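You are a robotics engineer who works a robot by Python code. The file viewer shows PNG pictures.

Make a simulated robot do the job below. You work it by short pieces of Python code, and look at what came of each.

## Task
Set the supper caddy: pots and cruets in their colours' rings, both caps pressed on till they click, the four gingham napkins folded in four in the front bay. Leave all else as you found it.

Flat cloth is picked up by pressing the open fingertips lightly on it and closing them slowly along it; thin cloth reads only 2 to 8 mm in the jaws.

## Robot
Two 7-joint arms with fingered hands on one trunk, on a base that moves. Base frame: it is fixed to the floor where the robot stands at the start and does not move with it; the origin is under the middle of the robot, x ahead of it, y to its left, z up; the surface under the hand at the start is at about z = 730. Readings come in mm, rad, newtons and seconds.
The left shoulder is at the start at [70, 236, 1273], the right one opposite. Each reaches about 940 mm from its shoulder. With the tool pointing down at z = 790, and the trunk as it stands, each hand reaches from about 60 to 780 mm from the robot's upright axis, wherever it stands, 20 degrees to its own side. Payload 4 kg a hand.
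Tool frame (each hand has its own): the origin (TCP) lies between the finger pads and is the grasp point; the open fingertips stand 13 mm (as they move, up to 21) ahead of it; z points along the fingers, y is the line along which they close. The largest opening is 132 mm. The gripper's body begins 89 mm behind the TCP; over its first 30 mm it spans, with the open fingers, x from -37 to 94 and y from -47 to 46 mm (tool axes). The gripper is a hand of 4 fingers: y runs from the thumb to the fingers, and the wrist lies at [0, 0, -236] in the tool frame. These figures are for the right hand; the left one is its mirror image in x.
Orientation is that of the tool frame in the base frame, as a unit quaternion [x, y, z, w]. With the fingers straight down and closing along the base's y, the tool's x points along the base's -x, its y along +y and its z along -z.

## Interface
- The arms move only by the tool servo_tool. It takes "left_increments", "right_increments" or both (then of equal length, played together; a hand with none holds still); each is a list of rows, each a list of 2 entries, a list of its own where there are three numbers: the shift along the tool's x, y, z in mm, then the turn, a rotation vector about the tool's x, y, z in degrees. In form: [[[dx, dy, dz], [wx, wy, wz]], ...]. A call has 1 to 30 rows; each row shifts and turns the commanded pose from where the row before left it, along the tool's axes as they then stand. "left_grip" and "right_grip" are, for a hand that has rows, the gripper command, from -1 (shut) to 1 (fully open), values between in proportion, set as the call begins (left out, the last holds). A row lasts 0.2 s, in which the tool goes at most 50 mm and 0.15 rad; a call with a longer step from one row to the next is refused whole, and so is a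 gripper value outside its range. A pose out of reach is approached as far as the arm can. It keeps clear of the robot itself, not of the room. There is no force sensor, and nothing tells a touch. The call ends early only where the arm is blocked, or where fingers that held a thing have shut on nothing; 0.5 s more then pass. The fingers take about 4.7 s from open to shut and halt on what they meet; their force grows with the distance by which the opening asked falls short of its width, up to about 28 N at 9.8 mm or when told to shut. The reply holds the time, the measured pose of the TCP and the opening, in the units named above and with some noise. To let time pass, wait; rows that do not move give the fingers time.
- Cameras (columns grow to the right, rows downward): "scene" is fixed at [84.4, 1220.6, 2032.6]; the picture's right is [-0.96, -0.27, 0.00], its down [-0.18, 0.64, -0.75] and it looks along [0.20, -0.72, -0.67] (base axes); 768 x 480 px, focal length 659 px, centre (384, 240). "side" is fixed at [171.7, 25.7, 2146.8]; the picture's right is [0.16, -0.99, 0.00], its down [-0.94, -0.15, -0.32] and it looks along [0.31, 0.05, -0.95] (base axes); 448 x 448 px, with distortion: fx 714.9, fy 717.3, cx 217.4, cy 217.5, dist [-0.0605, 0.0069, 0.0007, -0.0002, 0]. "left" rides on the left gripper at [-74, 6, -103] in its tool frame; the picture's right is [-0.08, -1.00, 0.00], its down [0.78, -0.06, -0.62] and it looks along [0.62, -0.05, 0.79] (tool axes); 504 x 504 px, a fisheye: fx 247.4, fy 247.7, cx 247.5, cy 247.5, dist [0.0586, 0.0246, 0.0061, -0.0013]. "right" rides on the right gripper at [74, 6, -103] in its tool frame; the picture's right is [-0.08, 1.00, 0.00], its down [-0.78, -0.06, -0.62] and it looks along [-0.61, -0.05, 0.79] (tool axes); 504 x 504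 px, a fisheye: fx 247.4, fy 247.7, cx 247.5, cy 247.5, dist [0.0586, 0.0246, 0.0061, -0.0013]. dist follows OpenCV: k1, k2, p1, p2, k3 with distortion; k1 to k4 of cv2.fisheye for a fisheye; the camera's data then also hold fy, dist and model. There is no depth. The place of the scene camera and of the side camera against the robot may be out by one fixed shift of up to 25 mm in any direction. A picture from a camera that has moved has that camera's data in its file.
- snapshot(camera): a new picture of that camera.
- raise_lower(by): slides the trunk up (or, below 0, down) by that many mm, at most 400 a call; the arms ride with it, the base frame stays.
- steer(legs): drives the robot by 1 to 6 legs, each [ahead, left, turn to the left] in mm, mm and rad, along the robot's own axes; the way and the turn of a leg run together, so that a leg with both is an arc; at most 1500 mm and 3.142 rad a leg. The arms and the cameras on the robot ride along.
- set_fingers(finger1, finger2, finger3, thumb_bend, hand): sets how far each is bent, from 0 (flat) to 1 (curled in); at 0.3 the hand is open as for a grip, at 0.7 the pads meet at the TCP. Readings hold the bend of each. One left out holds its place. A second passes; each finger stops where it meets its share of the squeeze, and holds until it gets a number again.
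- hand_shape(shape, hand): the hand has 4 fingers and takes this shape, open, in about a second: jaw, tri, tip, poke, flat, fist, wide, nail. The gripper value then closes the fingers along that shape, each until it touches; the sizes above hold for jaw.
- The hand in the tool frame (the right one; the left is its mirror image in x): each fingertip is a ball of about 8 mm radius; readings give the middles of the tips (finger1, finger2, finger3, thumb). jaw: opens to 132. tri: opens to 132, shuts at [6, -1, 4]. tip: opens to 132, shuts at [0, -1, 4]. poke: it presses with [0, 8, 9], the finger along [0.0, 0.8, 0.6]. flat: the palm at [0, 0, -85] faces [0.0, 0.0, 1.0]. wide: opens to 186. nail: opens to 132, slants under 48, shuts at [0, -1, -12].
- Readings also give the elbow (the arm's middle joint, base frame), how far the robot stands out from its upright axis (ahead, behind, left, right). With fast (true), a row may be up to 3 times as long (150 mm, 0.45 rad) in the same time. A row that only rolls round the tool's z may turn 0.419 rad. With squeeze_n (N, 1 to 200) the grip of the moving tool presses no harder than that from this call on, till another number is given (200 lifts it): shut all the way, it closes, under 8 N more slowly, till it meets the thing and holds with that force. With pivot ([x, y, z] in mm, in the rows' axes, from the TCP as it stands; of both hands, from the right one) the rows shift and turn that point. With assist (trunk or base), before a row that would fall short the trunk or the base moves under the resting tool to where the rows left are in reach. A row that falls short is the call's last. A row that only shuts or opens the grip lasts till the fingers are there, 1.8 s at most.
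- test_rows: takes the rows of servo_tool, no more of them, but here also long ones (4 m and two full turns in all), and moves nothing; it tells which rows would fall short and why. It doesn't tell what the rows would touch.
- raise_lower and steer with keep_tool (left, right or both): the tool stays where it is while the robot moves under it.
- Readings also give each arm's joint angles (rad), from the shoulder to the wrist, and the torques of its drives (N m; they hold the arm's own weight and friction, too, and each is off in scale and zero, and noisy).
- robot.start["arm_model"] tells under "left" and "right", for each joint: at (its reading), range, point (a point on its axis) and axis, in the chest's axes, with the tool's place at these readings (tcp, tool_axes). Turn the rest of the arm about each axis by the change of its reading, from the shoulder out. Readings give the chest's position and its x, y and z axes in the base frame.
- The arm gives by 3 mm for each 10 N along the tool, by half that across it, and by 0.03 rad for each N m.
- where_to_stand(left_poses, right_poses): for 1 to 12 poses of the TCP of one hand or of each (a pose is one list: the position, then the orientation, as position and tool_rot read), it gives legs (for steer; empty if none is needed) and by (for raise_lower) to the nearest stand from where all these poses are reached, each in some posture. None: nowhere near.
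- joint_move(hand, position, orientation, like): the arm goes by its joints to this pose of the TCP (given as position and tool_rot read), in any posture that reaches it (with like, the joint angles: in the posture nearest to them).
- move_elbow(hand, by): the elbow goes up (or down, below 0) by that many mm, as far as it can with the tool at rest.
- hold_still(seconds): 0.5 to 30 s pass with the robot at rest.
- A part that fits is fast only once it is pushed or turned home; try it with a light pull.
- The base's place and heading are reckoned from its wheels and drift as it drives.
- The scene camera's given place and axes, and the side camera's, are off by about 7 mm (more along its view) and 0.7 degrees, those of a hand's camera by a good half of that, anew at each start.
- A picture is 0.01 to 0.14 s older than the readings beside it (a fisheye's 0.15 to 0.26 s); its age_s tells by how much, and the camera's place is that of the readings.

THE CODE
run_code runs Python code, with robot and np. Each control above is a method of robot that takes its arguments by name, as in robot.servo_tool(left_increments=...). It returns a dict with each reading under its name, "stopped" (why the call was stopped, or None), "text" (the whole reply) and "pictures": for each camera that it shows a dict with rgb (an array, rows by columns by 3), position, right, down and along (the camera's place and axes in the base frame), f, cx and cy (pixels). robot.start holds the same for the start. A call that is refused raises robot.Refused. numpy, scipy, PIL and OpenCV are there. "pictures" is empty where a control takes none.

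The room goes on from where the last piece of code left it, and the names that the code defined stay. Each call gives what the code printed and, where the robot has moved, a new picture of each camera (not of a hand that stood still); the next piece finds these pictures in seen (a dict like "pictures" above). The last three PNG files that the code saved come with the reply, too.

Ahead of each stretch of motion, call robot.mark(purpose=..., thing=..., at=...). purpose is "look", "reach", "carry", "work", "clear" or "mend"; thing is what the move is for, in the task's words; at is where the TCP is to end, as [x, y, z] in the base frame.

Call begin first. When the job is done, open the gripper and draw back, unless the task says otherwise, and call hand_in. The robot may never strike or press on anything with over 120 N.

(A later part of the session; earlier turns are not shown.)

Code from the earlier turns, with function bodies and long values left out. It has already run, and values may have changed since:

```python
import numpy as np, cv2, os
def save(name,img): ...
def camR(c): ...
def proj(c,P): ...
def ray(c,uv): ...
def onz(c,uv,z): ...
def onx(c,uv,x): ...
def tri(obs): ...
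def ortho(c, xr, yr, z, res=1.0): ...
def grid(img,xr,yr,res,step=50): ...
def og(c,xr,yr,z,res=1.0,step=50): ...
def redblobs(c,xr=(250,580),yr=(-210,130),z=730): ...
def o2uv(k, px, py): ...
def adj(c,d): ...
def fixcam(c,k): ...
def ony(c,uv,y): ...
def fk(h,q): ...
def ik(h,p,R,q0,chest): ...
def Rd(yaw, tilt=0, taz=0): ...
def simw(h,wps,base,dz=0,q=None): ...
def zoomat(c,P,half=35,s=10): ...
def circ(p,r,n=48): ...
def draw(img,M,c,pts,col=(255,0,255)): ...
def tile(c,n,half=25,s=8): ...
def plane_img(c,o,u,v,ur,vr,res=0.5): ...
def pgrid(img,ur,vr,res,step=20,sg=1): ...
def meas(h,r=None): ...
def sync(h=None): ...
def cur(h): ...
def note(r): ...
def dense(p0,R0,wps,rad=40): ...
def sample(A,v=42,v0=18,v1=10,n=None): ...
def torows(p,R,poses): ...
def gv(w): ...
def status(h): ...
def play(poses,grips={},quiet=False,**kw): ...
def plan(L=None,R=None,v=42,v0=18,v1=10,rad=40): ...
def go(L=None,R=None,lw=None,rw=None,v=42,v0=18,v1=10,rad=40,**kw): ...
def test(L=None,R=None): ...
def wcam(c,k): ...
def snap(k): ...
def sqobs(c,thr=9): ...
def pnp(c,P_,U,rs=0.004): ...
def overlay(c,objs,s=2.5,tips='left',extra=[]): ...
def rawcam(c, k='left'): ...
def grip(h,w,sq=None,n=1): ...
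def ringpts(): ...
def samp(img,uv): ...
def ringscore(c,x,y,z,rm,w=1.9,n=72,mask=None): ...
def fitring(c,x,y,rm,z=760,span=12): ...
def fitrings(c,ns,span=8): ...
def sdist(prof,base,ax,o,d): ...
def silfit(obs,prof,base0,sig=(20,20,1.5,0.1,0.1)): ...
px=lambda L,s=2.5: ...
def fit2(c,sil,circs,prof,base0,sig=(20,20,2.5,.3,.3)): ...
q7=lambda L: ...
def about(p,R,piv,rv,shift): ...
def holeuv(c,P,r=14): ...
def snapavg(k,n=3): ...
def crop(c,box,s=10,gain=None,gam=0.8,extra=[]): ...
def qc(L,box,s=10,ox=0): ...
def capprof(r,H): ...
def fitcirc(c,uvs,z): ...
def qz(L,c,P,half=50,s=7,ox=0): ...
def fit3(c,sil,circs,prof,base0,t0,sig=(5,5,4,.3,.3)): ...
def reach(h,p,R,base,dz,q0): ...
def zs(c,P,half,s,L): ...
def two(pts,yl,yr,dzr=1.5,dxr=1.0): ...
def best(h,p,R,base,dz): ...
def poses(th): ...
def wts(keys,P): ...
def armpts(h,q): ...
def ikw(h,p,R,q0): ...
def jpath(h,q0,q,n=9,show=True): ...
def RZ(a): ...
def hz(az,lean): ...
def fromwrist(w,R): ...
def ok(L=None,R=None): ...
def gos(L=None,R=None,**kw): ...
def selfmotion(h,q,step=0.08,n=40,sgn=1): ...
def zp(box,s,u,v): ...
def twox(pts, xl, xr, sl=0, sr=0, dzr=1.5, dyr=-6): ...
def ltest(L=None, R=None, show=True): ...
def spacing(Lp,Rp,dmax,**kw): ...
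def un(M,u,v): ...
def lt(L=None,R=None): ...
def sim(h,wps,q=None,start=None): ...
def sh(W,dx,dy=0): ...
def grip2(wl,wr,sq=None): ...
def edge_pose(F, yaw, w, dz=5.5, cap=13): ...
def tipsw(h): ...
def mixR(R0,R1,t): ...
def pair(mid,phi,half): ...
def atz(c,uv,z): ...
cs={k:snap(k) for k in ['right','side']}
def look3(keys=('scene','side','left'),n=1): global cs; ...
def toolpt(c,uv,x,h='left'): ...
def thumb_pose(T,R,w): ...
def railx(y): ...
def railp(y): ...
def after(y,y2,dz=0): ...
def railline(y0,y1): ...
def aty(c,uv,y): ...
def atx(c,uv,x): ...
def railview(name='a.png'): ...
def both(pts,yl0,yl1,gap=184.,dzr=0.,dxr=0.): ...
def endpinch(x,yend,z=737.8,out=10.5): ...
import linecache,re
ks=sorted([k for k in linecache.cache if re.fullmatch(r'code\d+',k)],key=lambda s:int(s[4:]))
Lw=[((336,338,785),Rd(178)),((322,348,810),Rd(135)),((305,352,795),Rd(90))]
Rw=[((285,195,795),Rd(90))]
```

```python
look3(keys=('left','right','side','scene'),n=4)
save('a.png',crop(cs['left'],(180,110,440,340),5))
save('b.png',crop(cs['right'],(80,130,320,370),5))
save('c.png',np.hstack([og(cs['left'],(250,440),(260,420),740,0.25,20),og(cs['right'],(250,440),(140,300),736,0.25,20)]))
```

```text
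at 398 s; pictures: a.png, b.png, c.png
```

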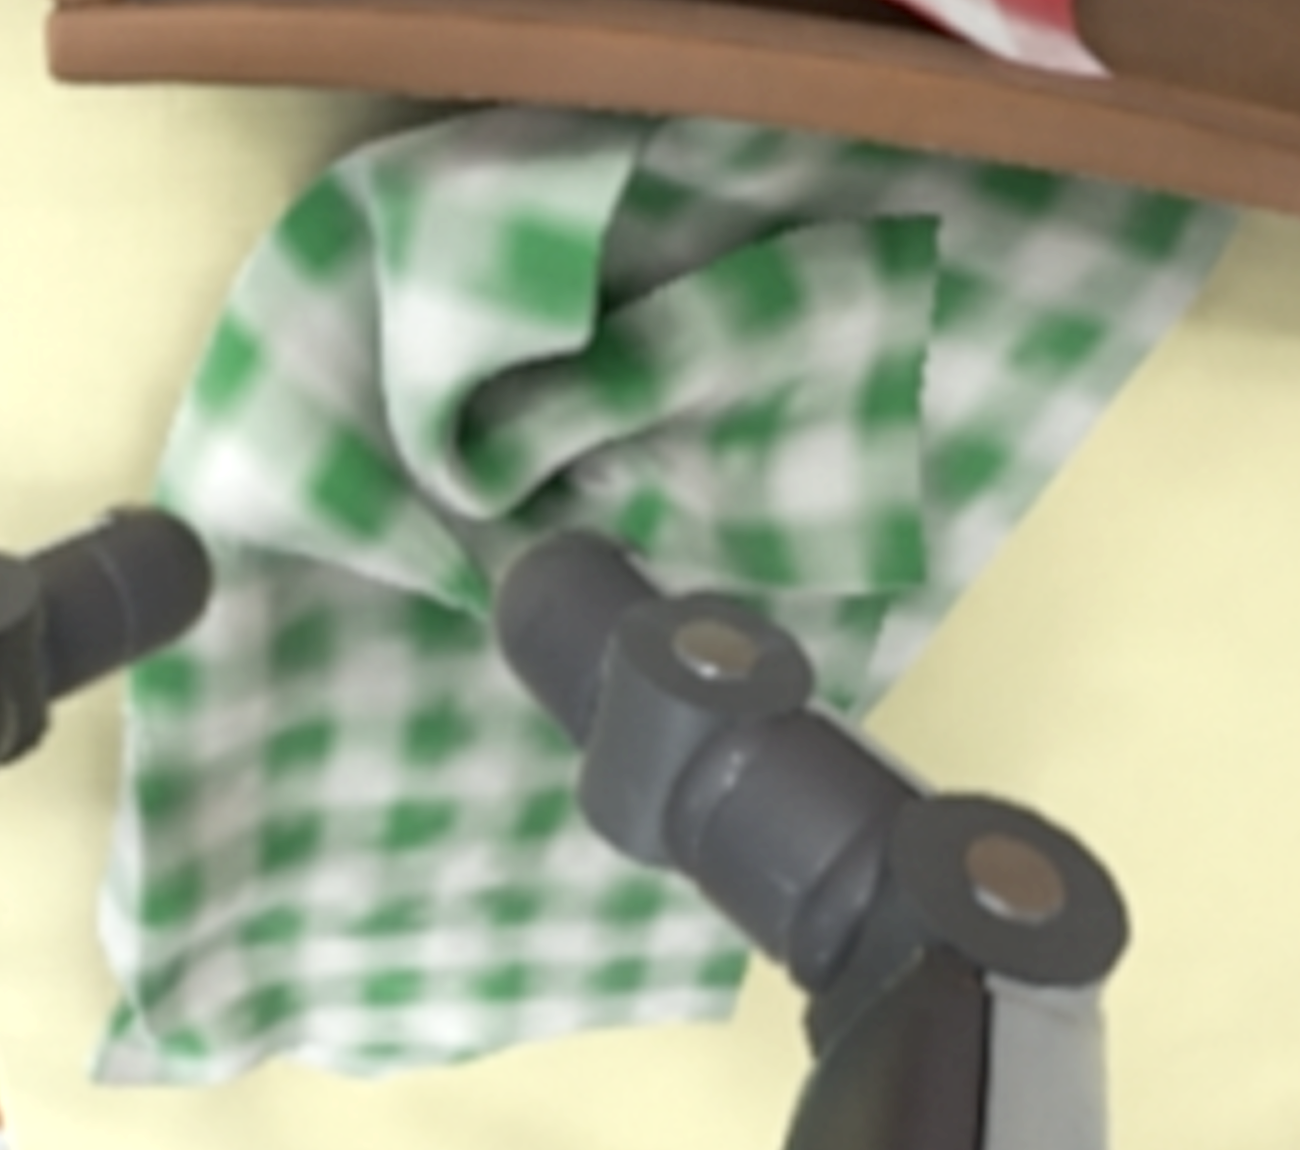

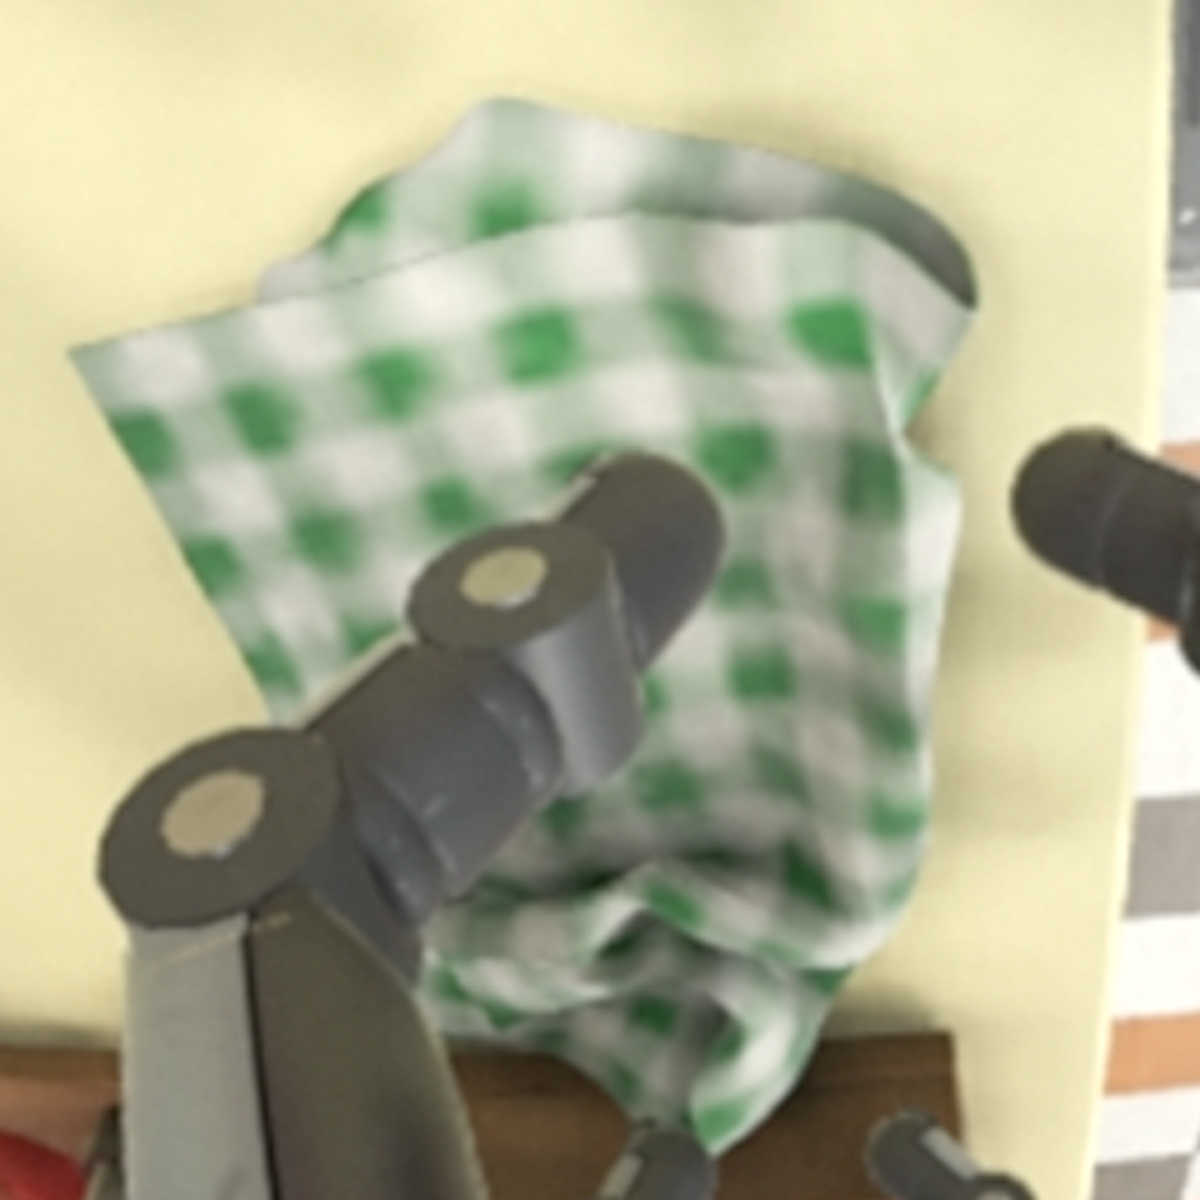

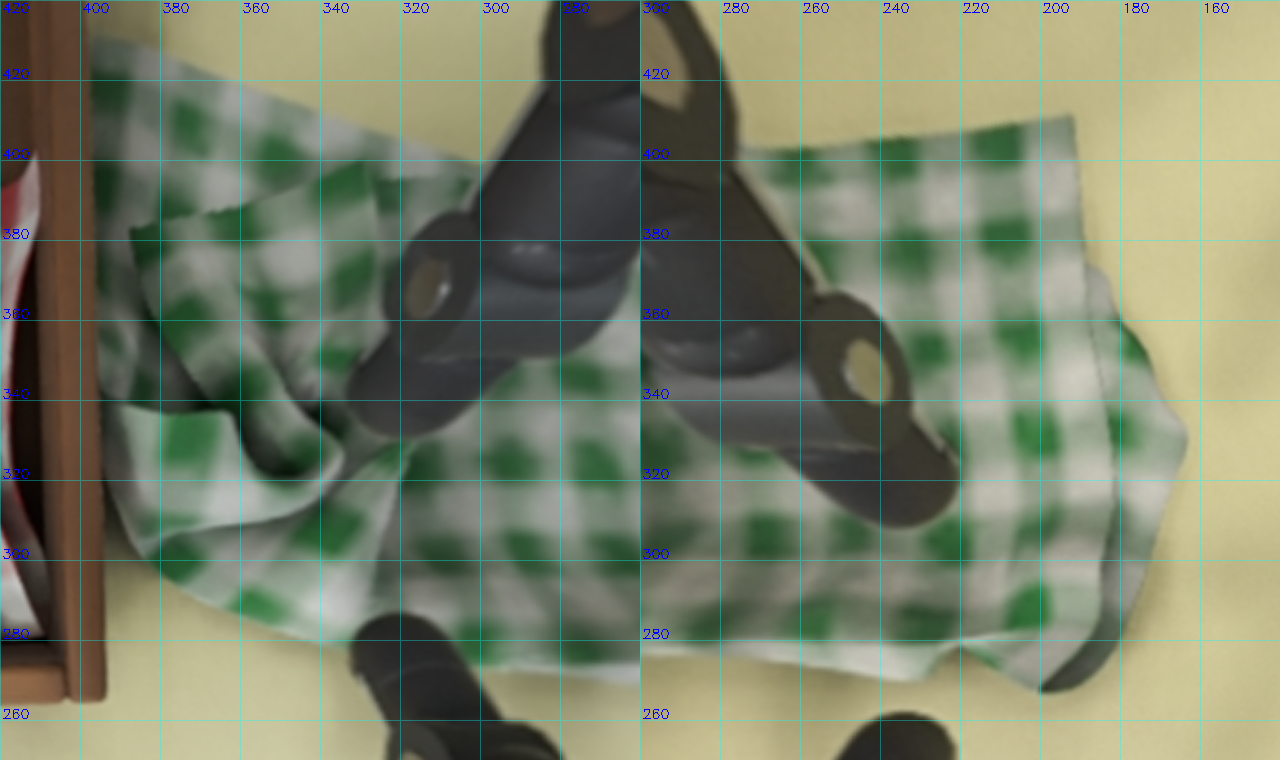

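```python
robot.mark(purpose='mend',thing='green napkin',at=[292,213,742])
gos(R=[((292,213,760),Rd(90)),((292,213,742),Rd(90))],v=16,v0=10,v1=4); tipsw('right')
grip('right',0,20); tipsw('right')
look3(keys=('right',),n=2)
save('a.png',crop(cs['right'],(40,100,340,370),3.6))
gos(R=[((292,208,752),Rd(90)),((290,160,756),Rd(90))],v=16,v0=8,v1=8)
look3(keys=('left','right'),n=3)
save('b.png',np.hstack([crop(cs['left'],(180,110,440,360),3),crop(cs['right'],(60,120,320,370),3)]))
save('c.png',og(cs['left'],(250,440),(230,420),738,0.25,20))
```

```text
right at [293.1 215.5 743.6] off cmd [1.1 2.5 1.6] ang 0.3 w 29.6 bend [0.02, 0.61, 0.02, 0.61] q [1.11, 0.02, -2.15, 1.72, -1.05, -0.55, 0.12] elb [399.0, -10.0, 1184.0] t 398.8
tool [ 0.4 23.   5.4] [ -0.2 -24.2   3.4] world F [270.1 215.1 738.1] T [317.3 215.7 740.3]
right grip -> 0.0 [0.14, 0.71, 0.14, 0.68] None t 401.1
tool [0.4 4.4 6.1] [ -0.3 -11.2   3.8] world F [289.1 215.2 737.7] T [304.7 215.9 740.1]
right at [290.9 161.  755.3] off cmd [ 0.9  1.  -0.7] ang 0.1 w 0.0 bend [0.26, 0.71, 0.27, 0.69] q [1.17, 0.16, -2.19, 1.87, -1.01, -0.58, 0.11] elb [407.0, -59.0, 1199.0] t 403.2
at 403 s; pictures: scene, right, side, a.png, b.png, c.png
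```

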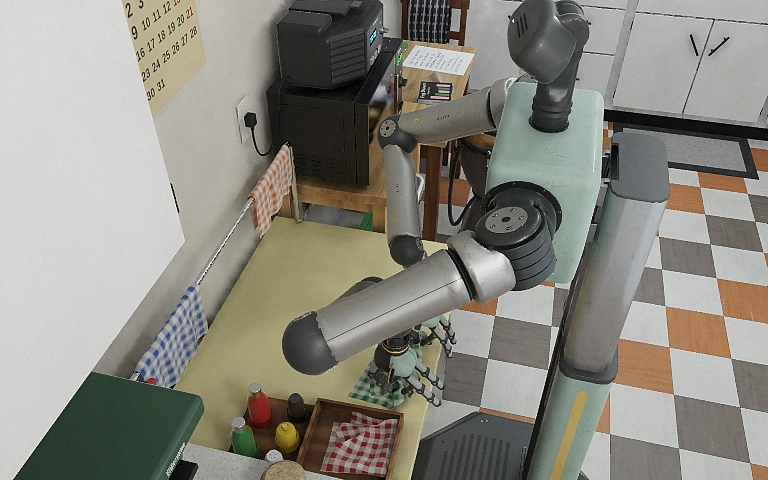

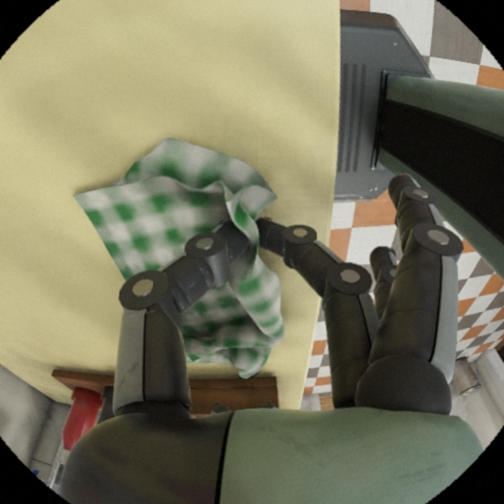

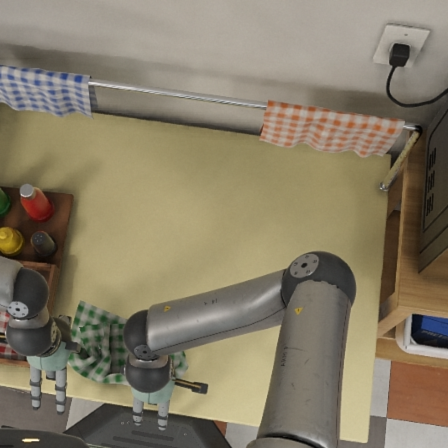

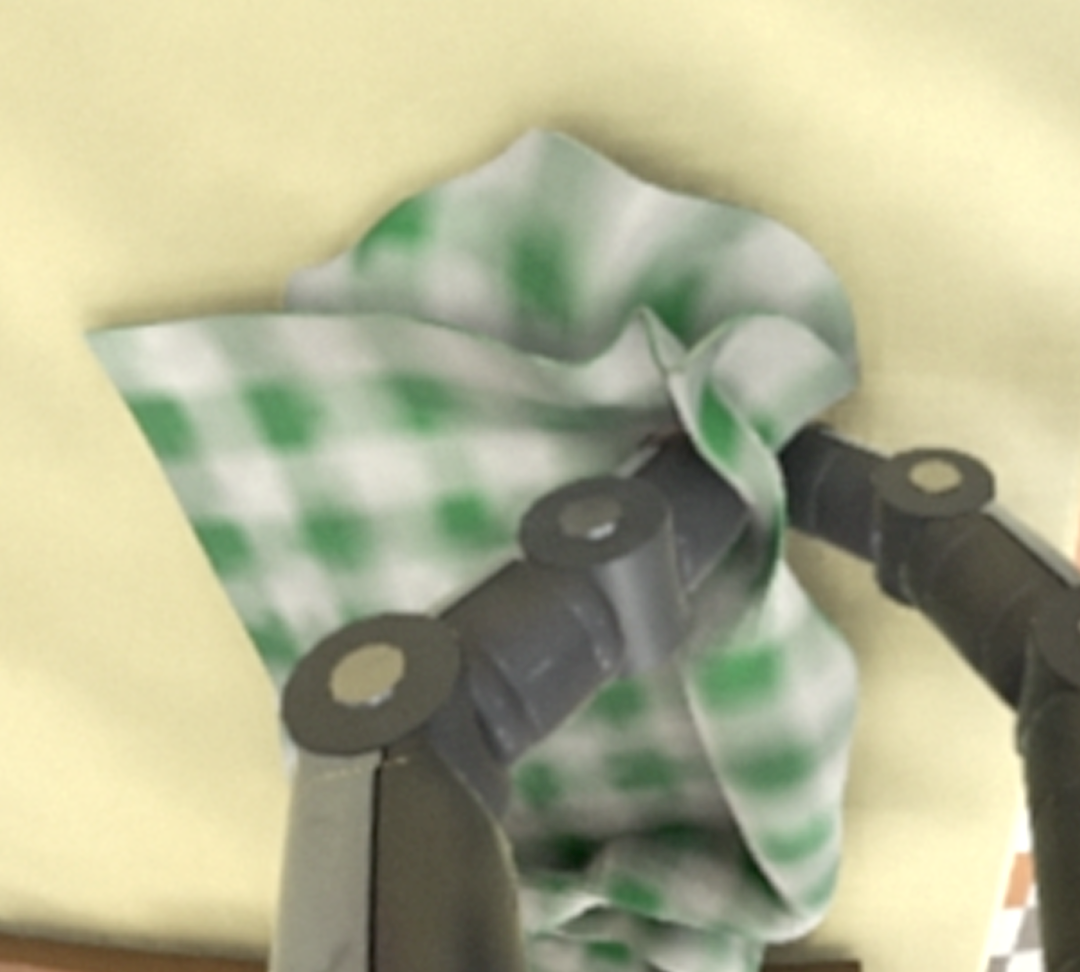

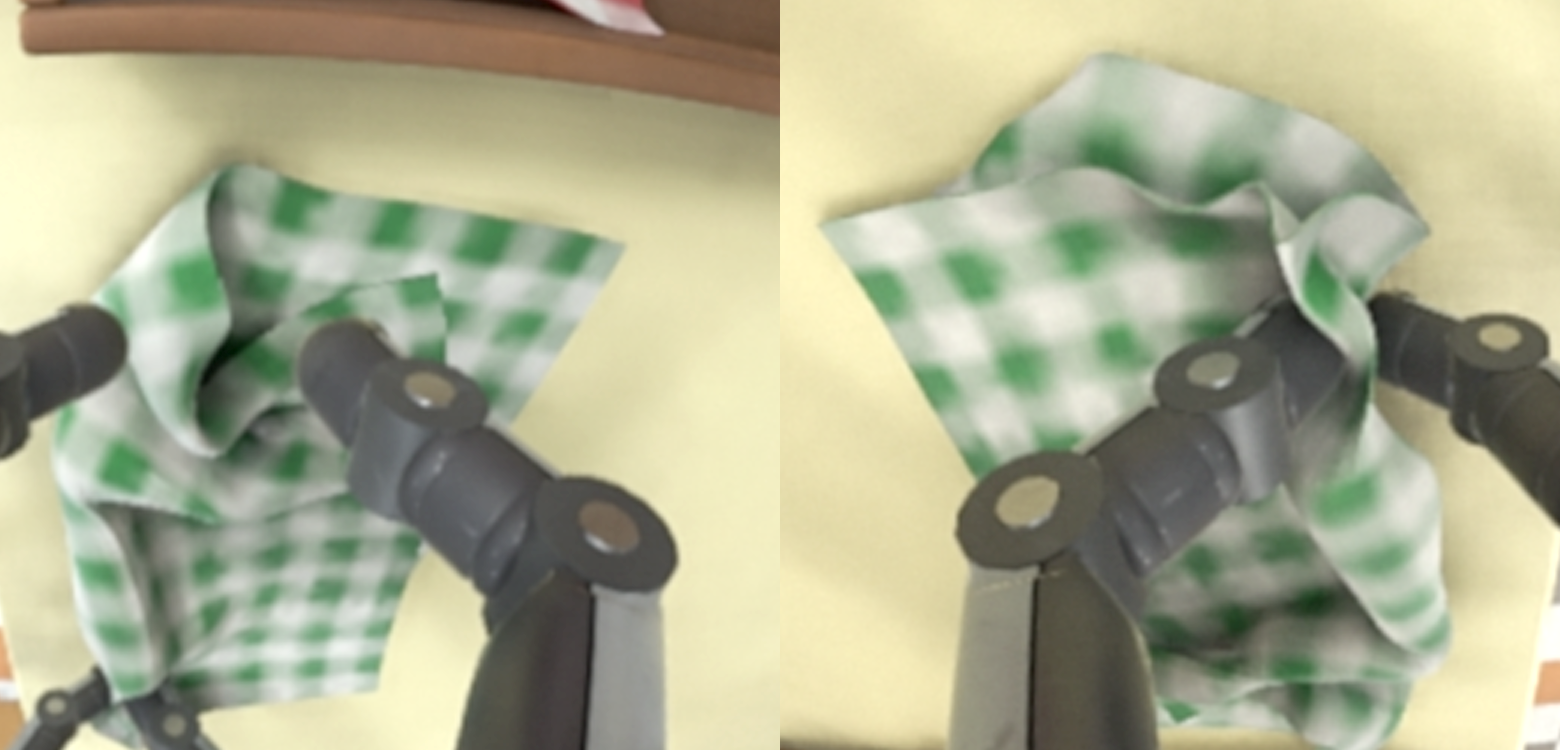

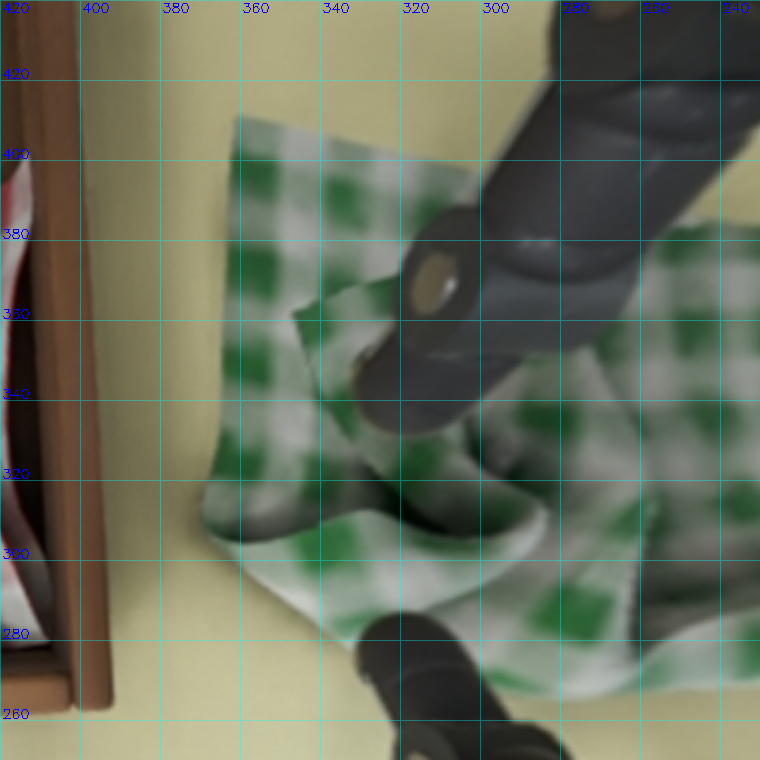

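```python
look3(keys=('left','scene','right'),n=5)
b1=(190,150,330,310); b2=(345,375,415,415)
save('a.png',crop(cs['left'],b1,6.5))
save('b.png',crop(cs['scene'],b2,16))
save('c.png',crop(cs['right'],(180,310,300,400),9))
```

```text
at 403 s; pictures: a.png, b.png, c.png
```

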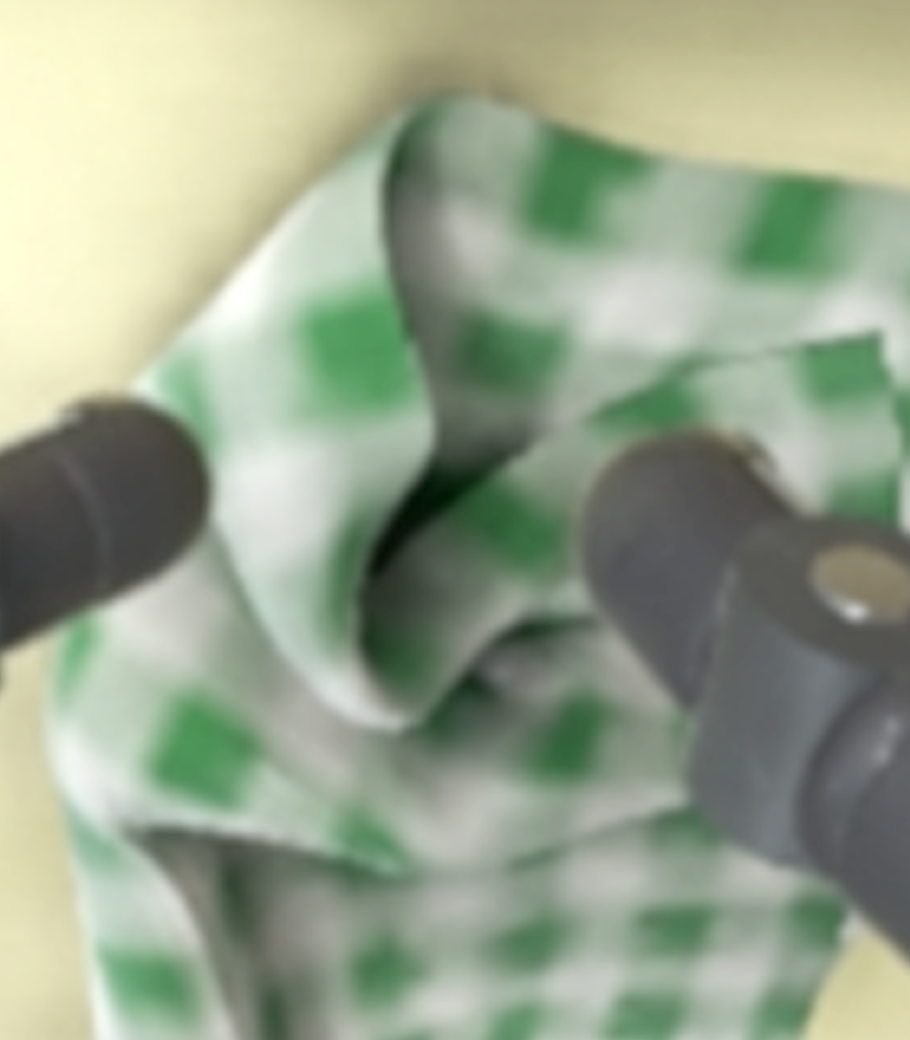

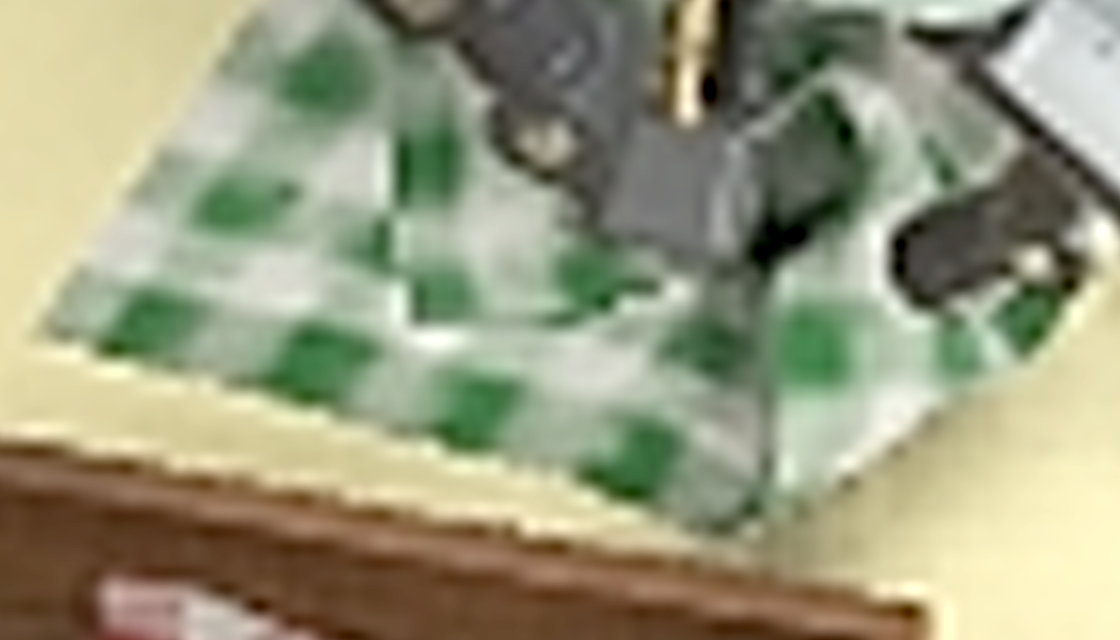

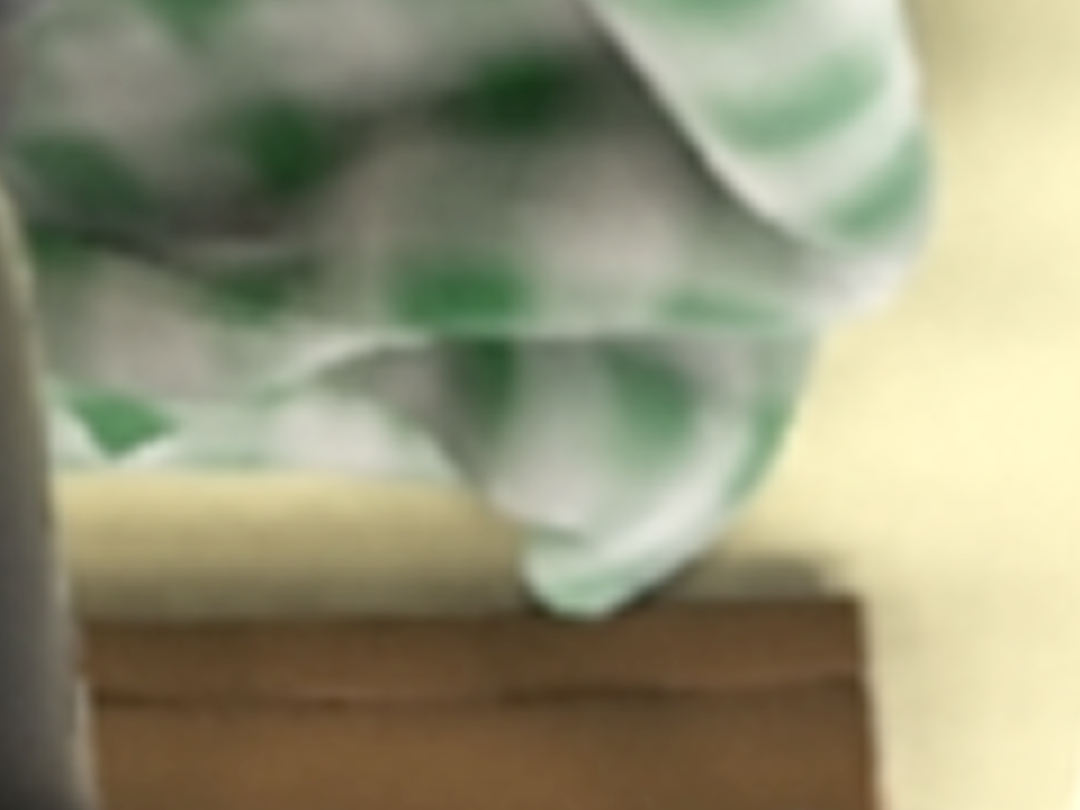

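```python
L_,S_,R_=cs['left'],cs['scene'],cs['right']
for n,a,b in [('r9c1',(360,355),(812,342)),('r9c3',(180,385),(962,347)),('r13c1',(585,180),(640,455)),('r15c1',(785,222),(475,410)),('r11c0',(425,102),(745,528)),('r7 tip',(395,722),(835,80))]:
    print(n,tri([(L_,zp(b1,6.5,*a)),(S_,zp(b2,16,*b))]))
print('r11c3?',[atz(S_,zp(b2,16,1030,320),z).round() for z in (732,740,750)])
```

```text
r9c1 (array([302.4, 344.9, 751.5]), [np.float64(0.9800109995725512), np.float64(0.9800109995725659)])
r9c3 (array([282.8, 332.7, 739.8]), [np.float64(1.4813188690082209), np.float64(1.4813188690082957)])
r13c1 (array([323.8, 363. , 742.1]), [np.float64(1.2320638269010675), np.float64(1.2320638269010533)])
r15c1 (array([348.8, 358.2, 736.4]), [np.float64(0.13114197816030262), np.float64(0.1311419781602795)])
r11c0 (array([306.9, 367.4, 735.7]), [np.float64(1.322730766520871), np.float64(1.3227307665207493)])
r7 tip (array([309.8, 301.1, 756.3]), [np.float64(0.6252498720709937), np.float64(0.6252498720710294)])
r11c3? [array([275., 318., 732.]), array([274., 324., 740.]), array([272., 331., 750.])]
at 403 s; pictures: none, as the robot has not moved
```

```python
robot.mark(purpose='mend',thing='green napkin',at=[312,105,790])
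gos(R=[((312,105,790),Rd(90))],v=18,v0=8,v1=8)
look3(keys=('left','scene','right'),n=4)
b1=(170,170,350,370); b2=(345,340,425,410)
save('a.png',crop(cs['left'],b1,5.5))
save('b.png',crop(cs['scene'],b2,14))
save('c.png',og(cs['left'],(240,440),(190,400),738,0.25,20))
```

```text
right at [312.  106.1 789.5] off cmd [ 0.   1.1 -0.5] ang 0.1 w 0.0 bend [0.26, 0.71, 0.27, 0.69] q [1.27, 0.34, -2.2, 2.02, -1.01, -0.56, 0.04] elb [410.0, -120.0, 1236.0] t 404.7
at 405 s; pictures: scene, right, side, a.png, b.png, c.png
```

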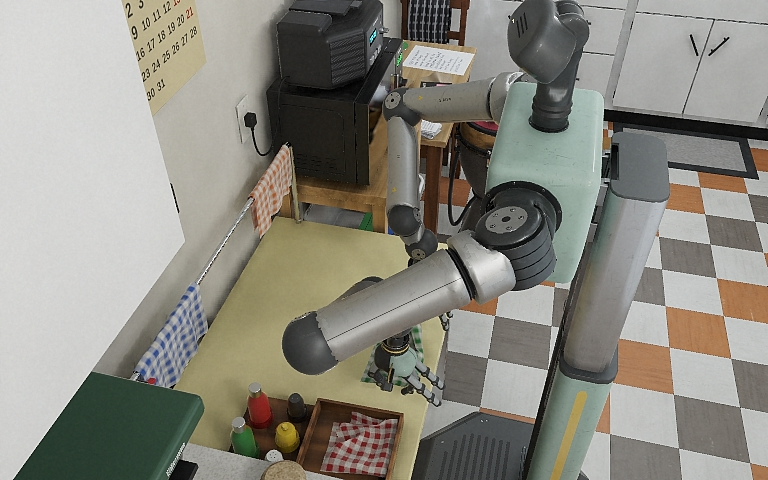

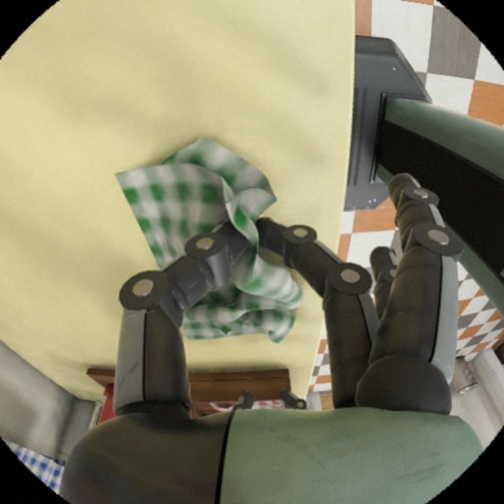

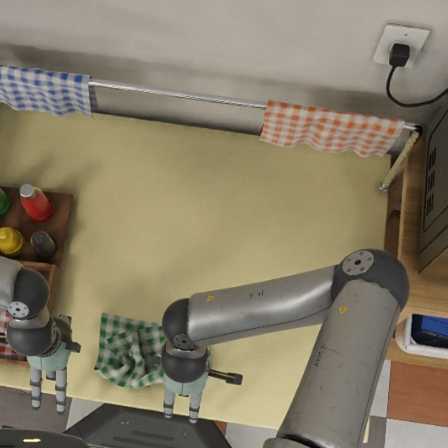

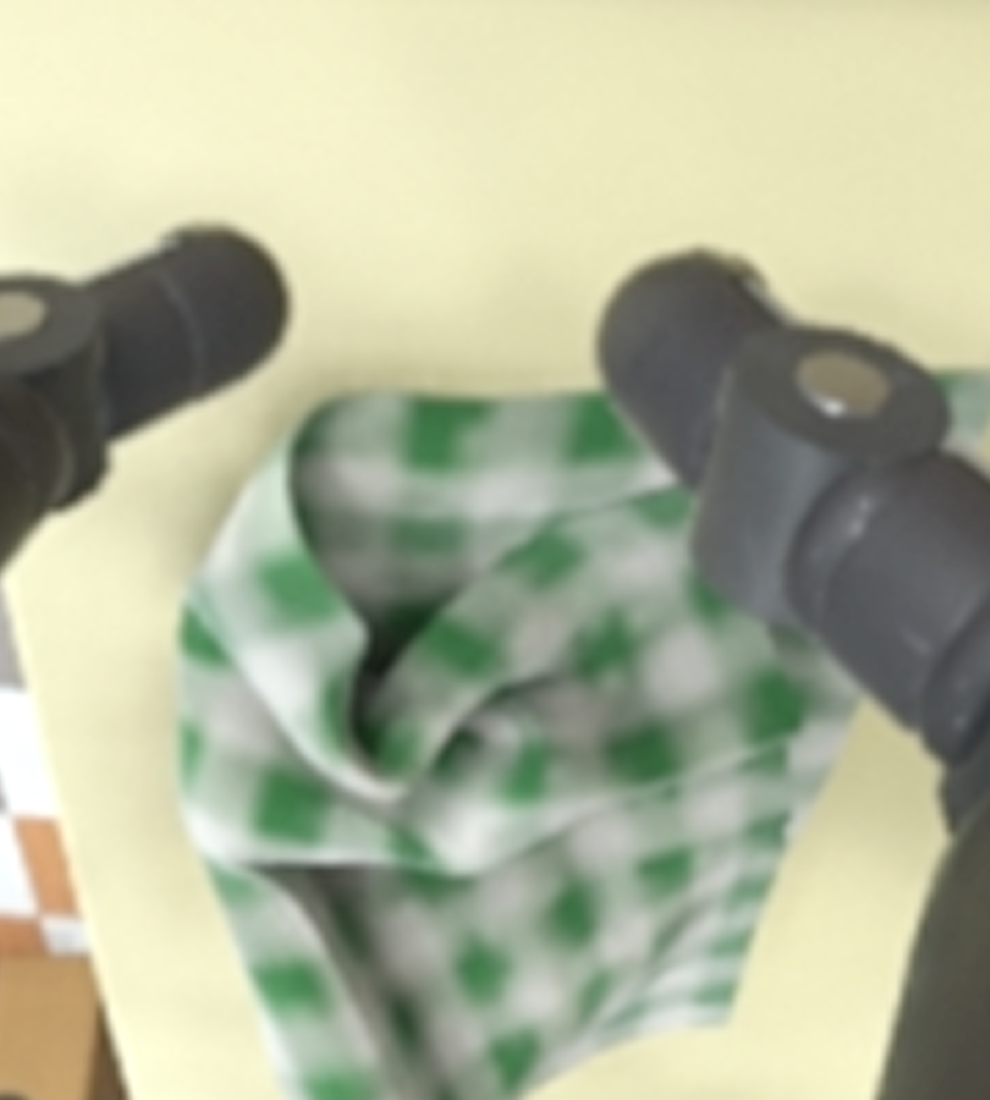

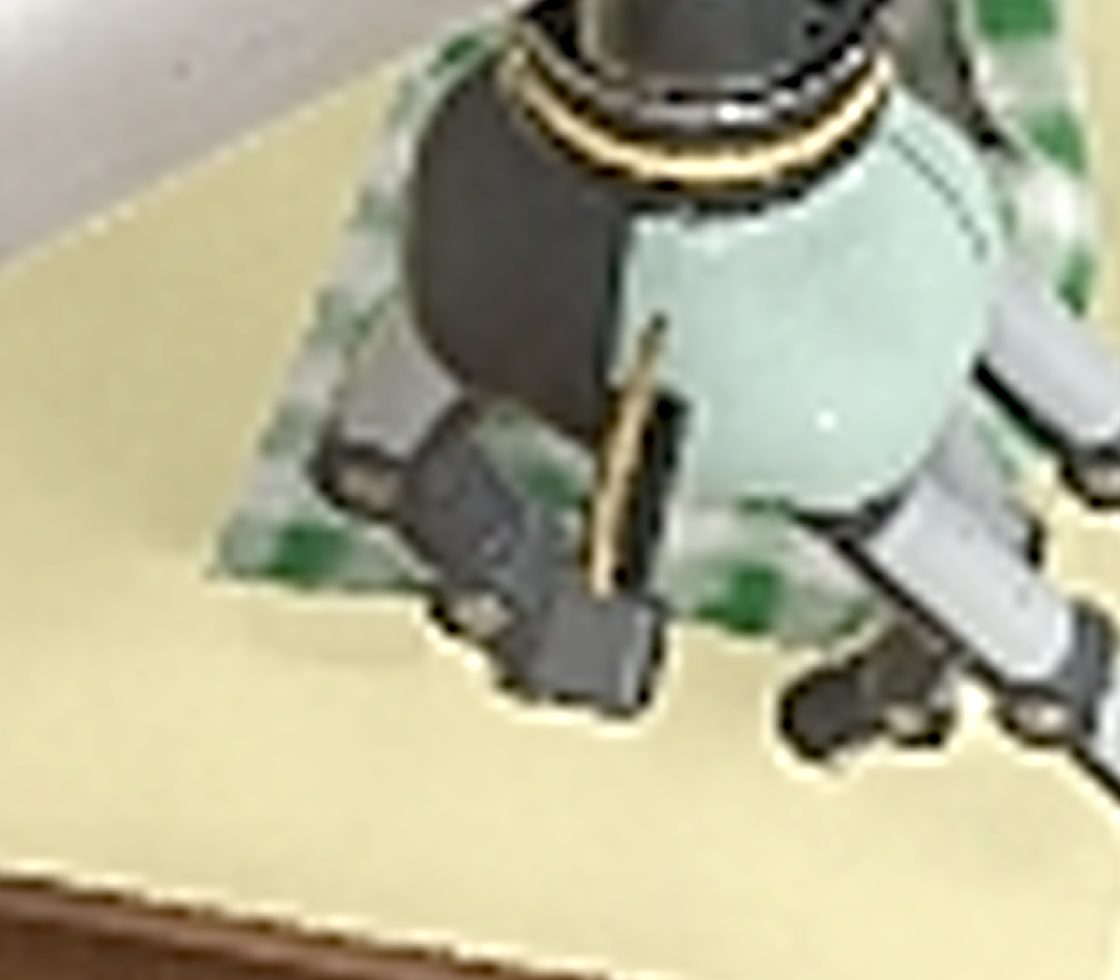

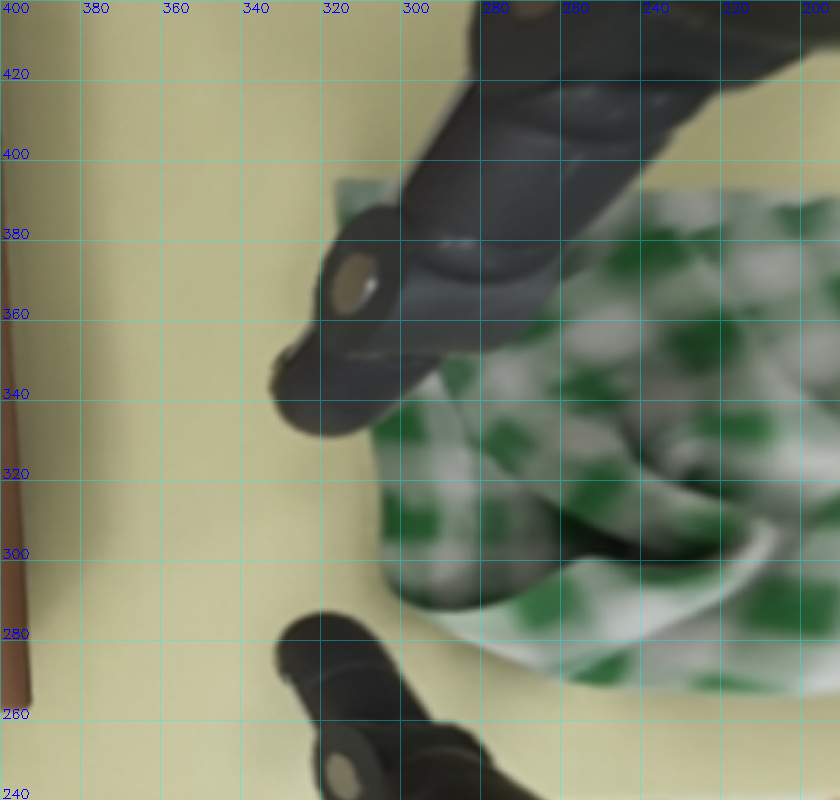

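```python
Rk=Rd(40)
robot.mark(purpose='mend',thing='green napkin',at=[273,273,741])
Lw=[((280,290,785),Rd(50)),((273,273,765),Rk)]
ltest(L=Lw+[((273,273,741),Rk),((290,290,870),Rd(90))])
gos(L=Lw,lw=21,v=36,v0=14,v1=8)
look3(keys=('left',),n=3)
save('a.png',crop(cs['left'],(130,100,390,340),4,extra=[np.array([[273-0.64*t,273+0.77*t,738] for t in np.linspace(-19,19,8)])]))
save('c.png',og(cs['left'],(240,400),(200,340),742,0.2,20))
```

```text
every row is in reach
left at [273.7 273.1 764.3] off cmd [ 0.7  0.1 -0.7] ang 0.3 w 22.4 bend [0.0, 0.64, 0.02, 0.63] q [1.18, 0.25, -2.22, 1.98, -1.0, -0.64, -0.77] elb [403.0, 505.0, 1203.0] t 407.0
at 407 s; pictures: scene, left, side, a.png, c.png
```

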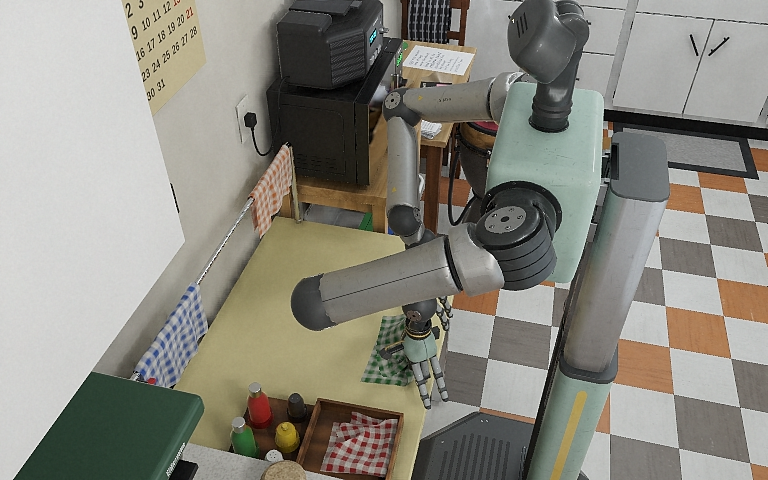

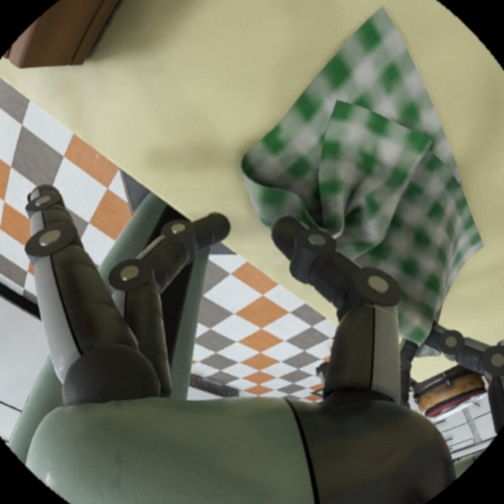

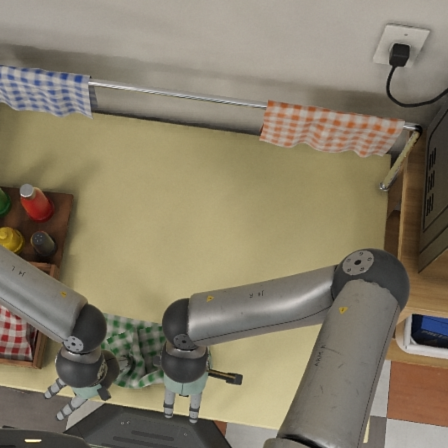

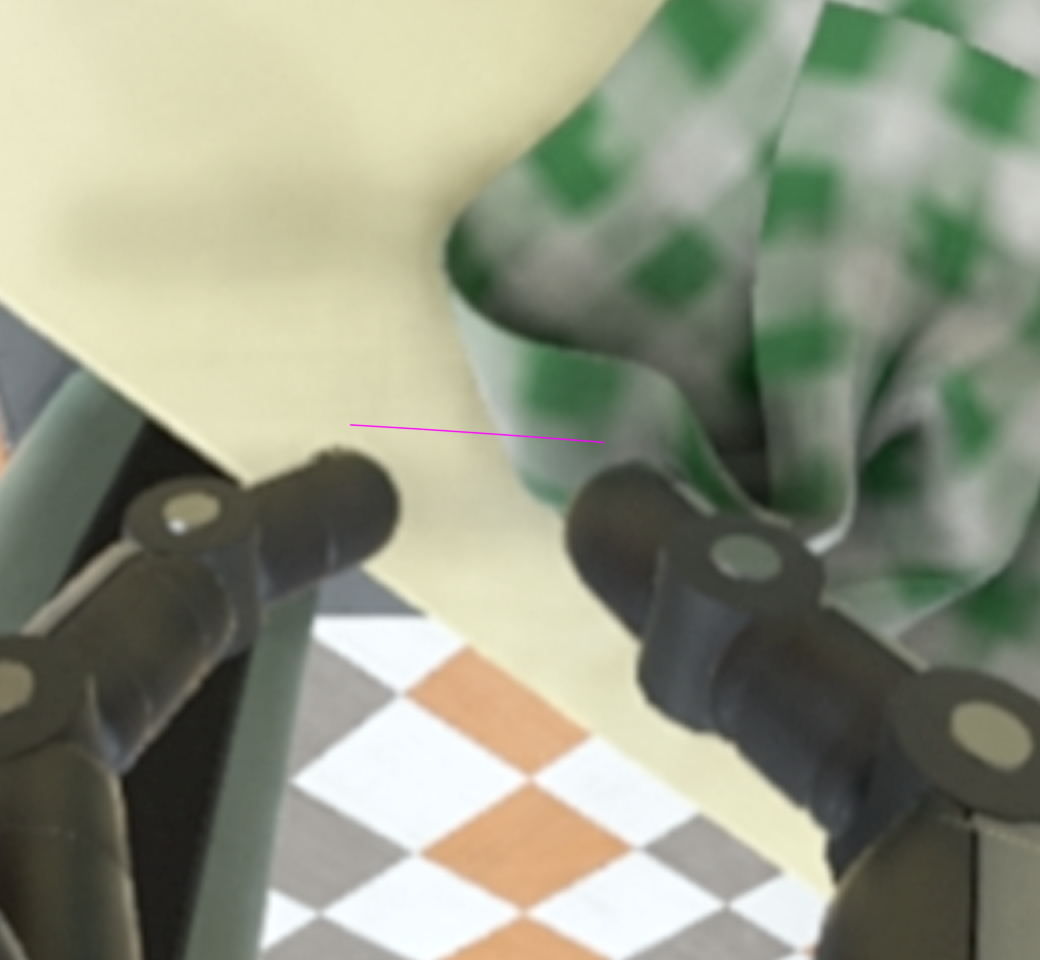

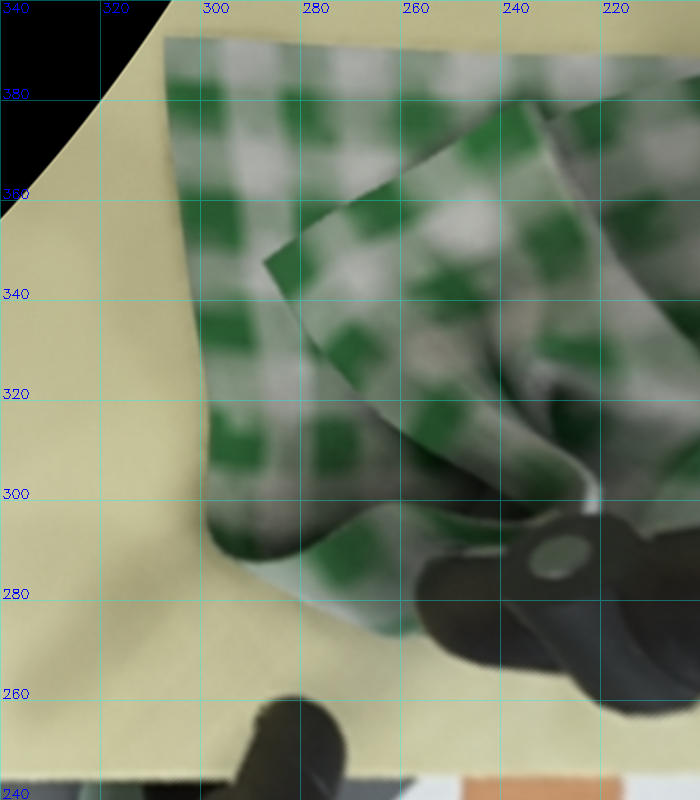

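```python
robot.mark(purpose='mend',thing='green napkin',at=[272,268,741])
gos(L=[((272,268,741),Rk)],v=10,v0=8,v1=4); tipsw('left')
grip('left',0,20); tipsw('left')
look3(keys=('left',),n=2)
A=crop(cs['left'],(130,100,390,340),3)
gos(L=[((276,272,765),Rd(48)),((300,280,795),Rd(80))],v=20,v0=8,v1=8)
look3(keys=('left','right'),n=2)
save('a.png',np.hstack([A,crop(cs['left'],(130,100,390,340),3)]))
save('b.png',crop(cs['right'],(80,110,360,410),3))
```

```text
left at [272.9 267.1 742.8] off cmd [ 0.9 -0.9  1.8] ang 0.4 w 22.4 bend [0.0, 0.64, 0.02, 0.63] q [1.13, 0.24, -2.23, 1.91, -0.95, -0.65, -0.83] elb [397.0, 500.0, 1189.0] t 408.1
tool [-0.6 17.4  4.5] [ -0.3 -19.    2.9] world F [262.1 280.8 738.2] T [285.4 252.7 740. ]
left grip -> 0.0 [0.12, 0.71, 0.13, 0.71] None t 410.2
tool [0.  4.9 5.1] [ 0.3 -7.1  2.8] world F [269.7 269.8 738.1] T [277.2 260.5 740.4]
left at [300.4 280.2 794.8] off cmd [ 0.4  0.2 -0.2] ang 0.4 w 0.4 bend [0.14, 0.71, 0.14, 0.69] q [1.17, 0.35, -2.07, 2.03, -1.14, -0.61, -0.12] elb [396.0, 538.0, 1209.0] t 413.1
at 413 s; pictures: scene, left, side, a.png, b.png
```

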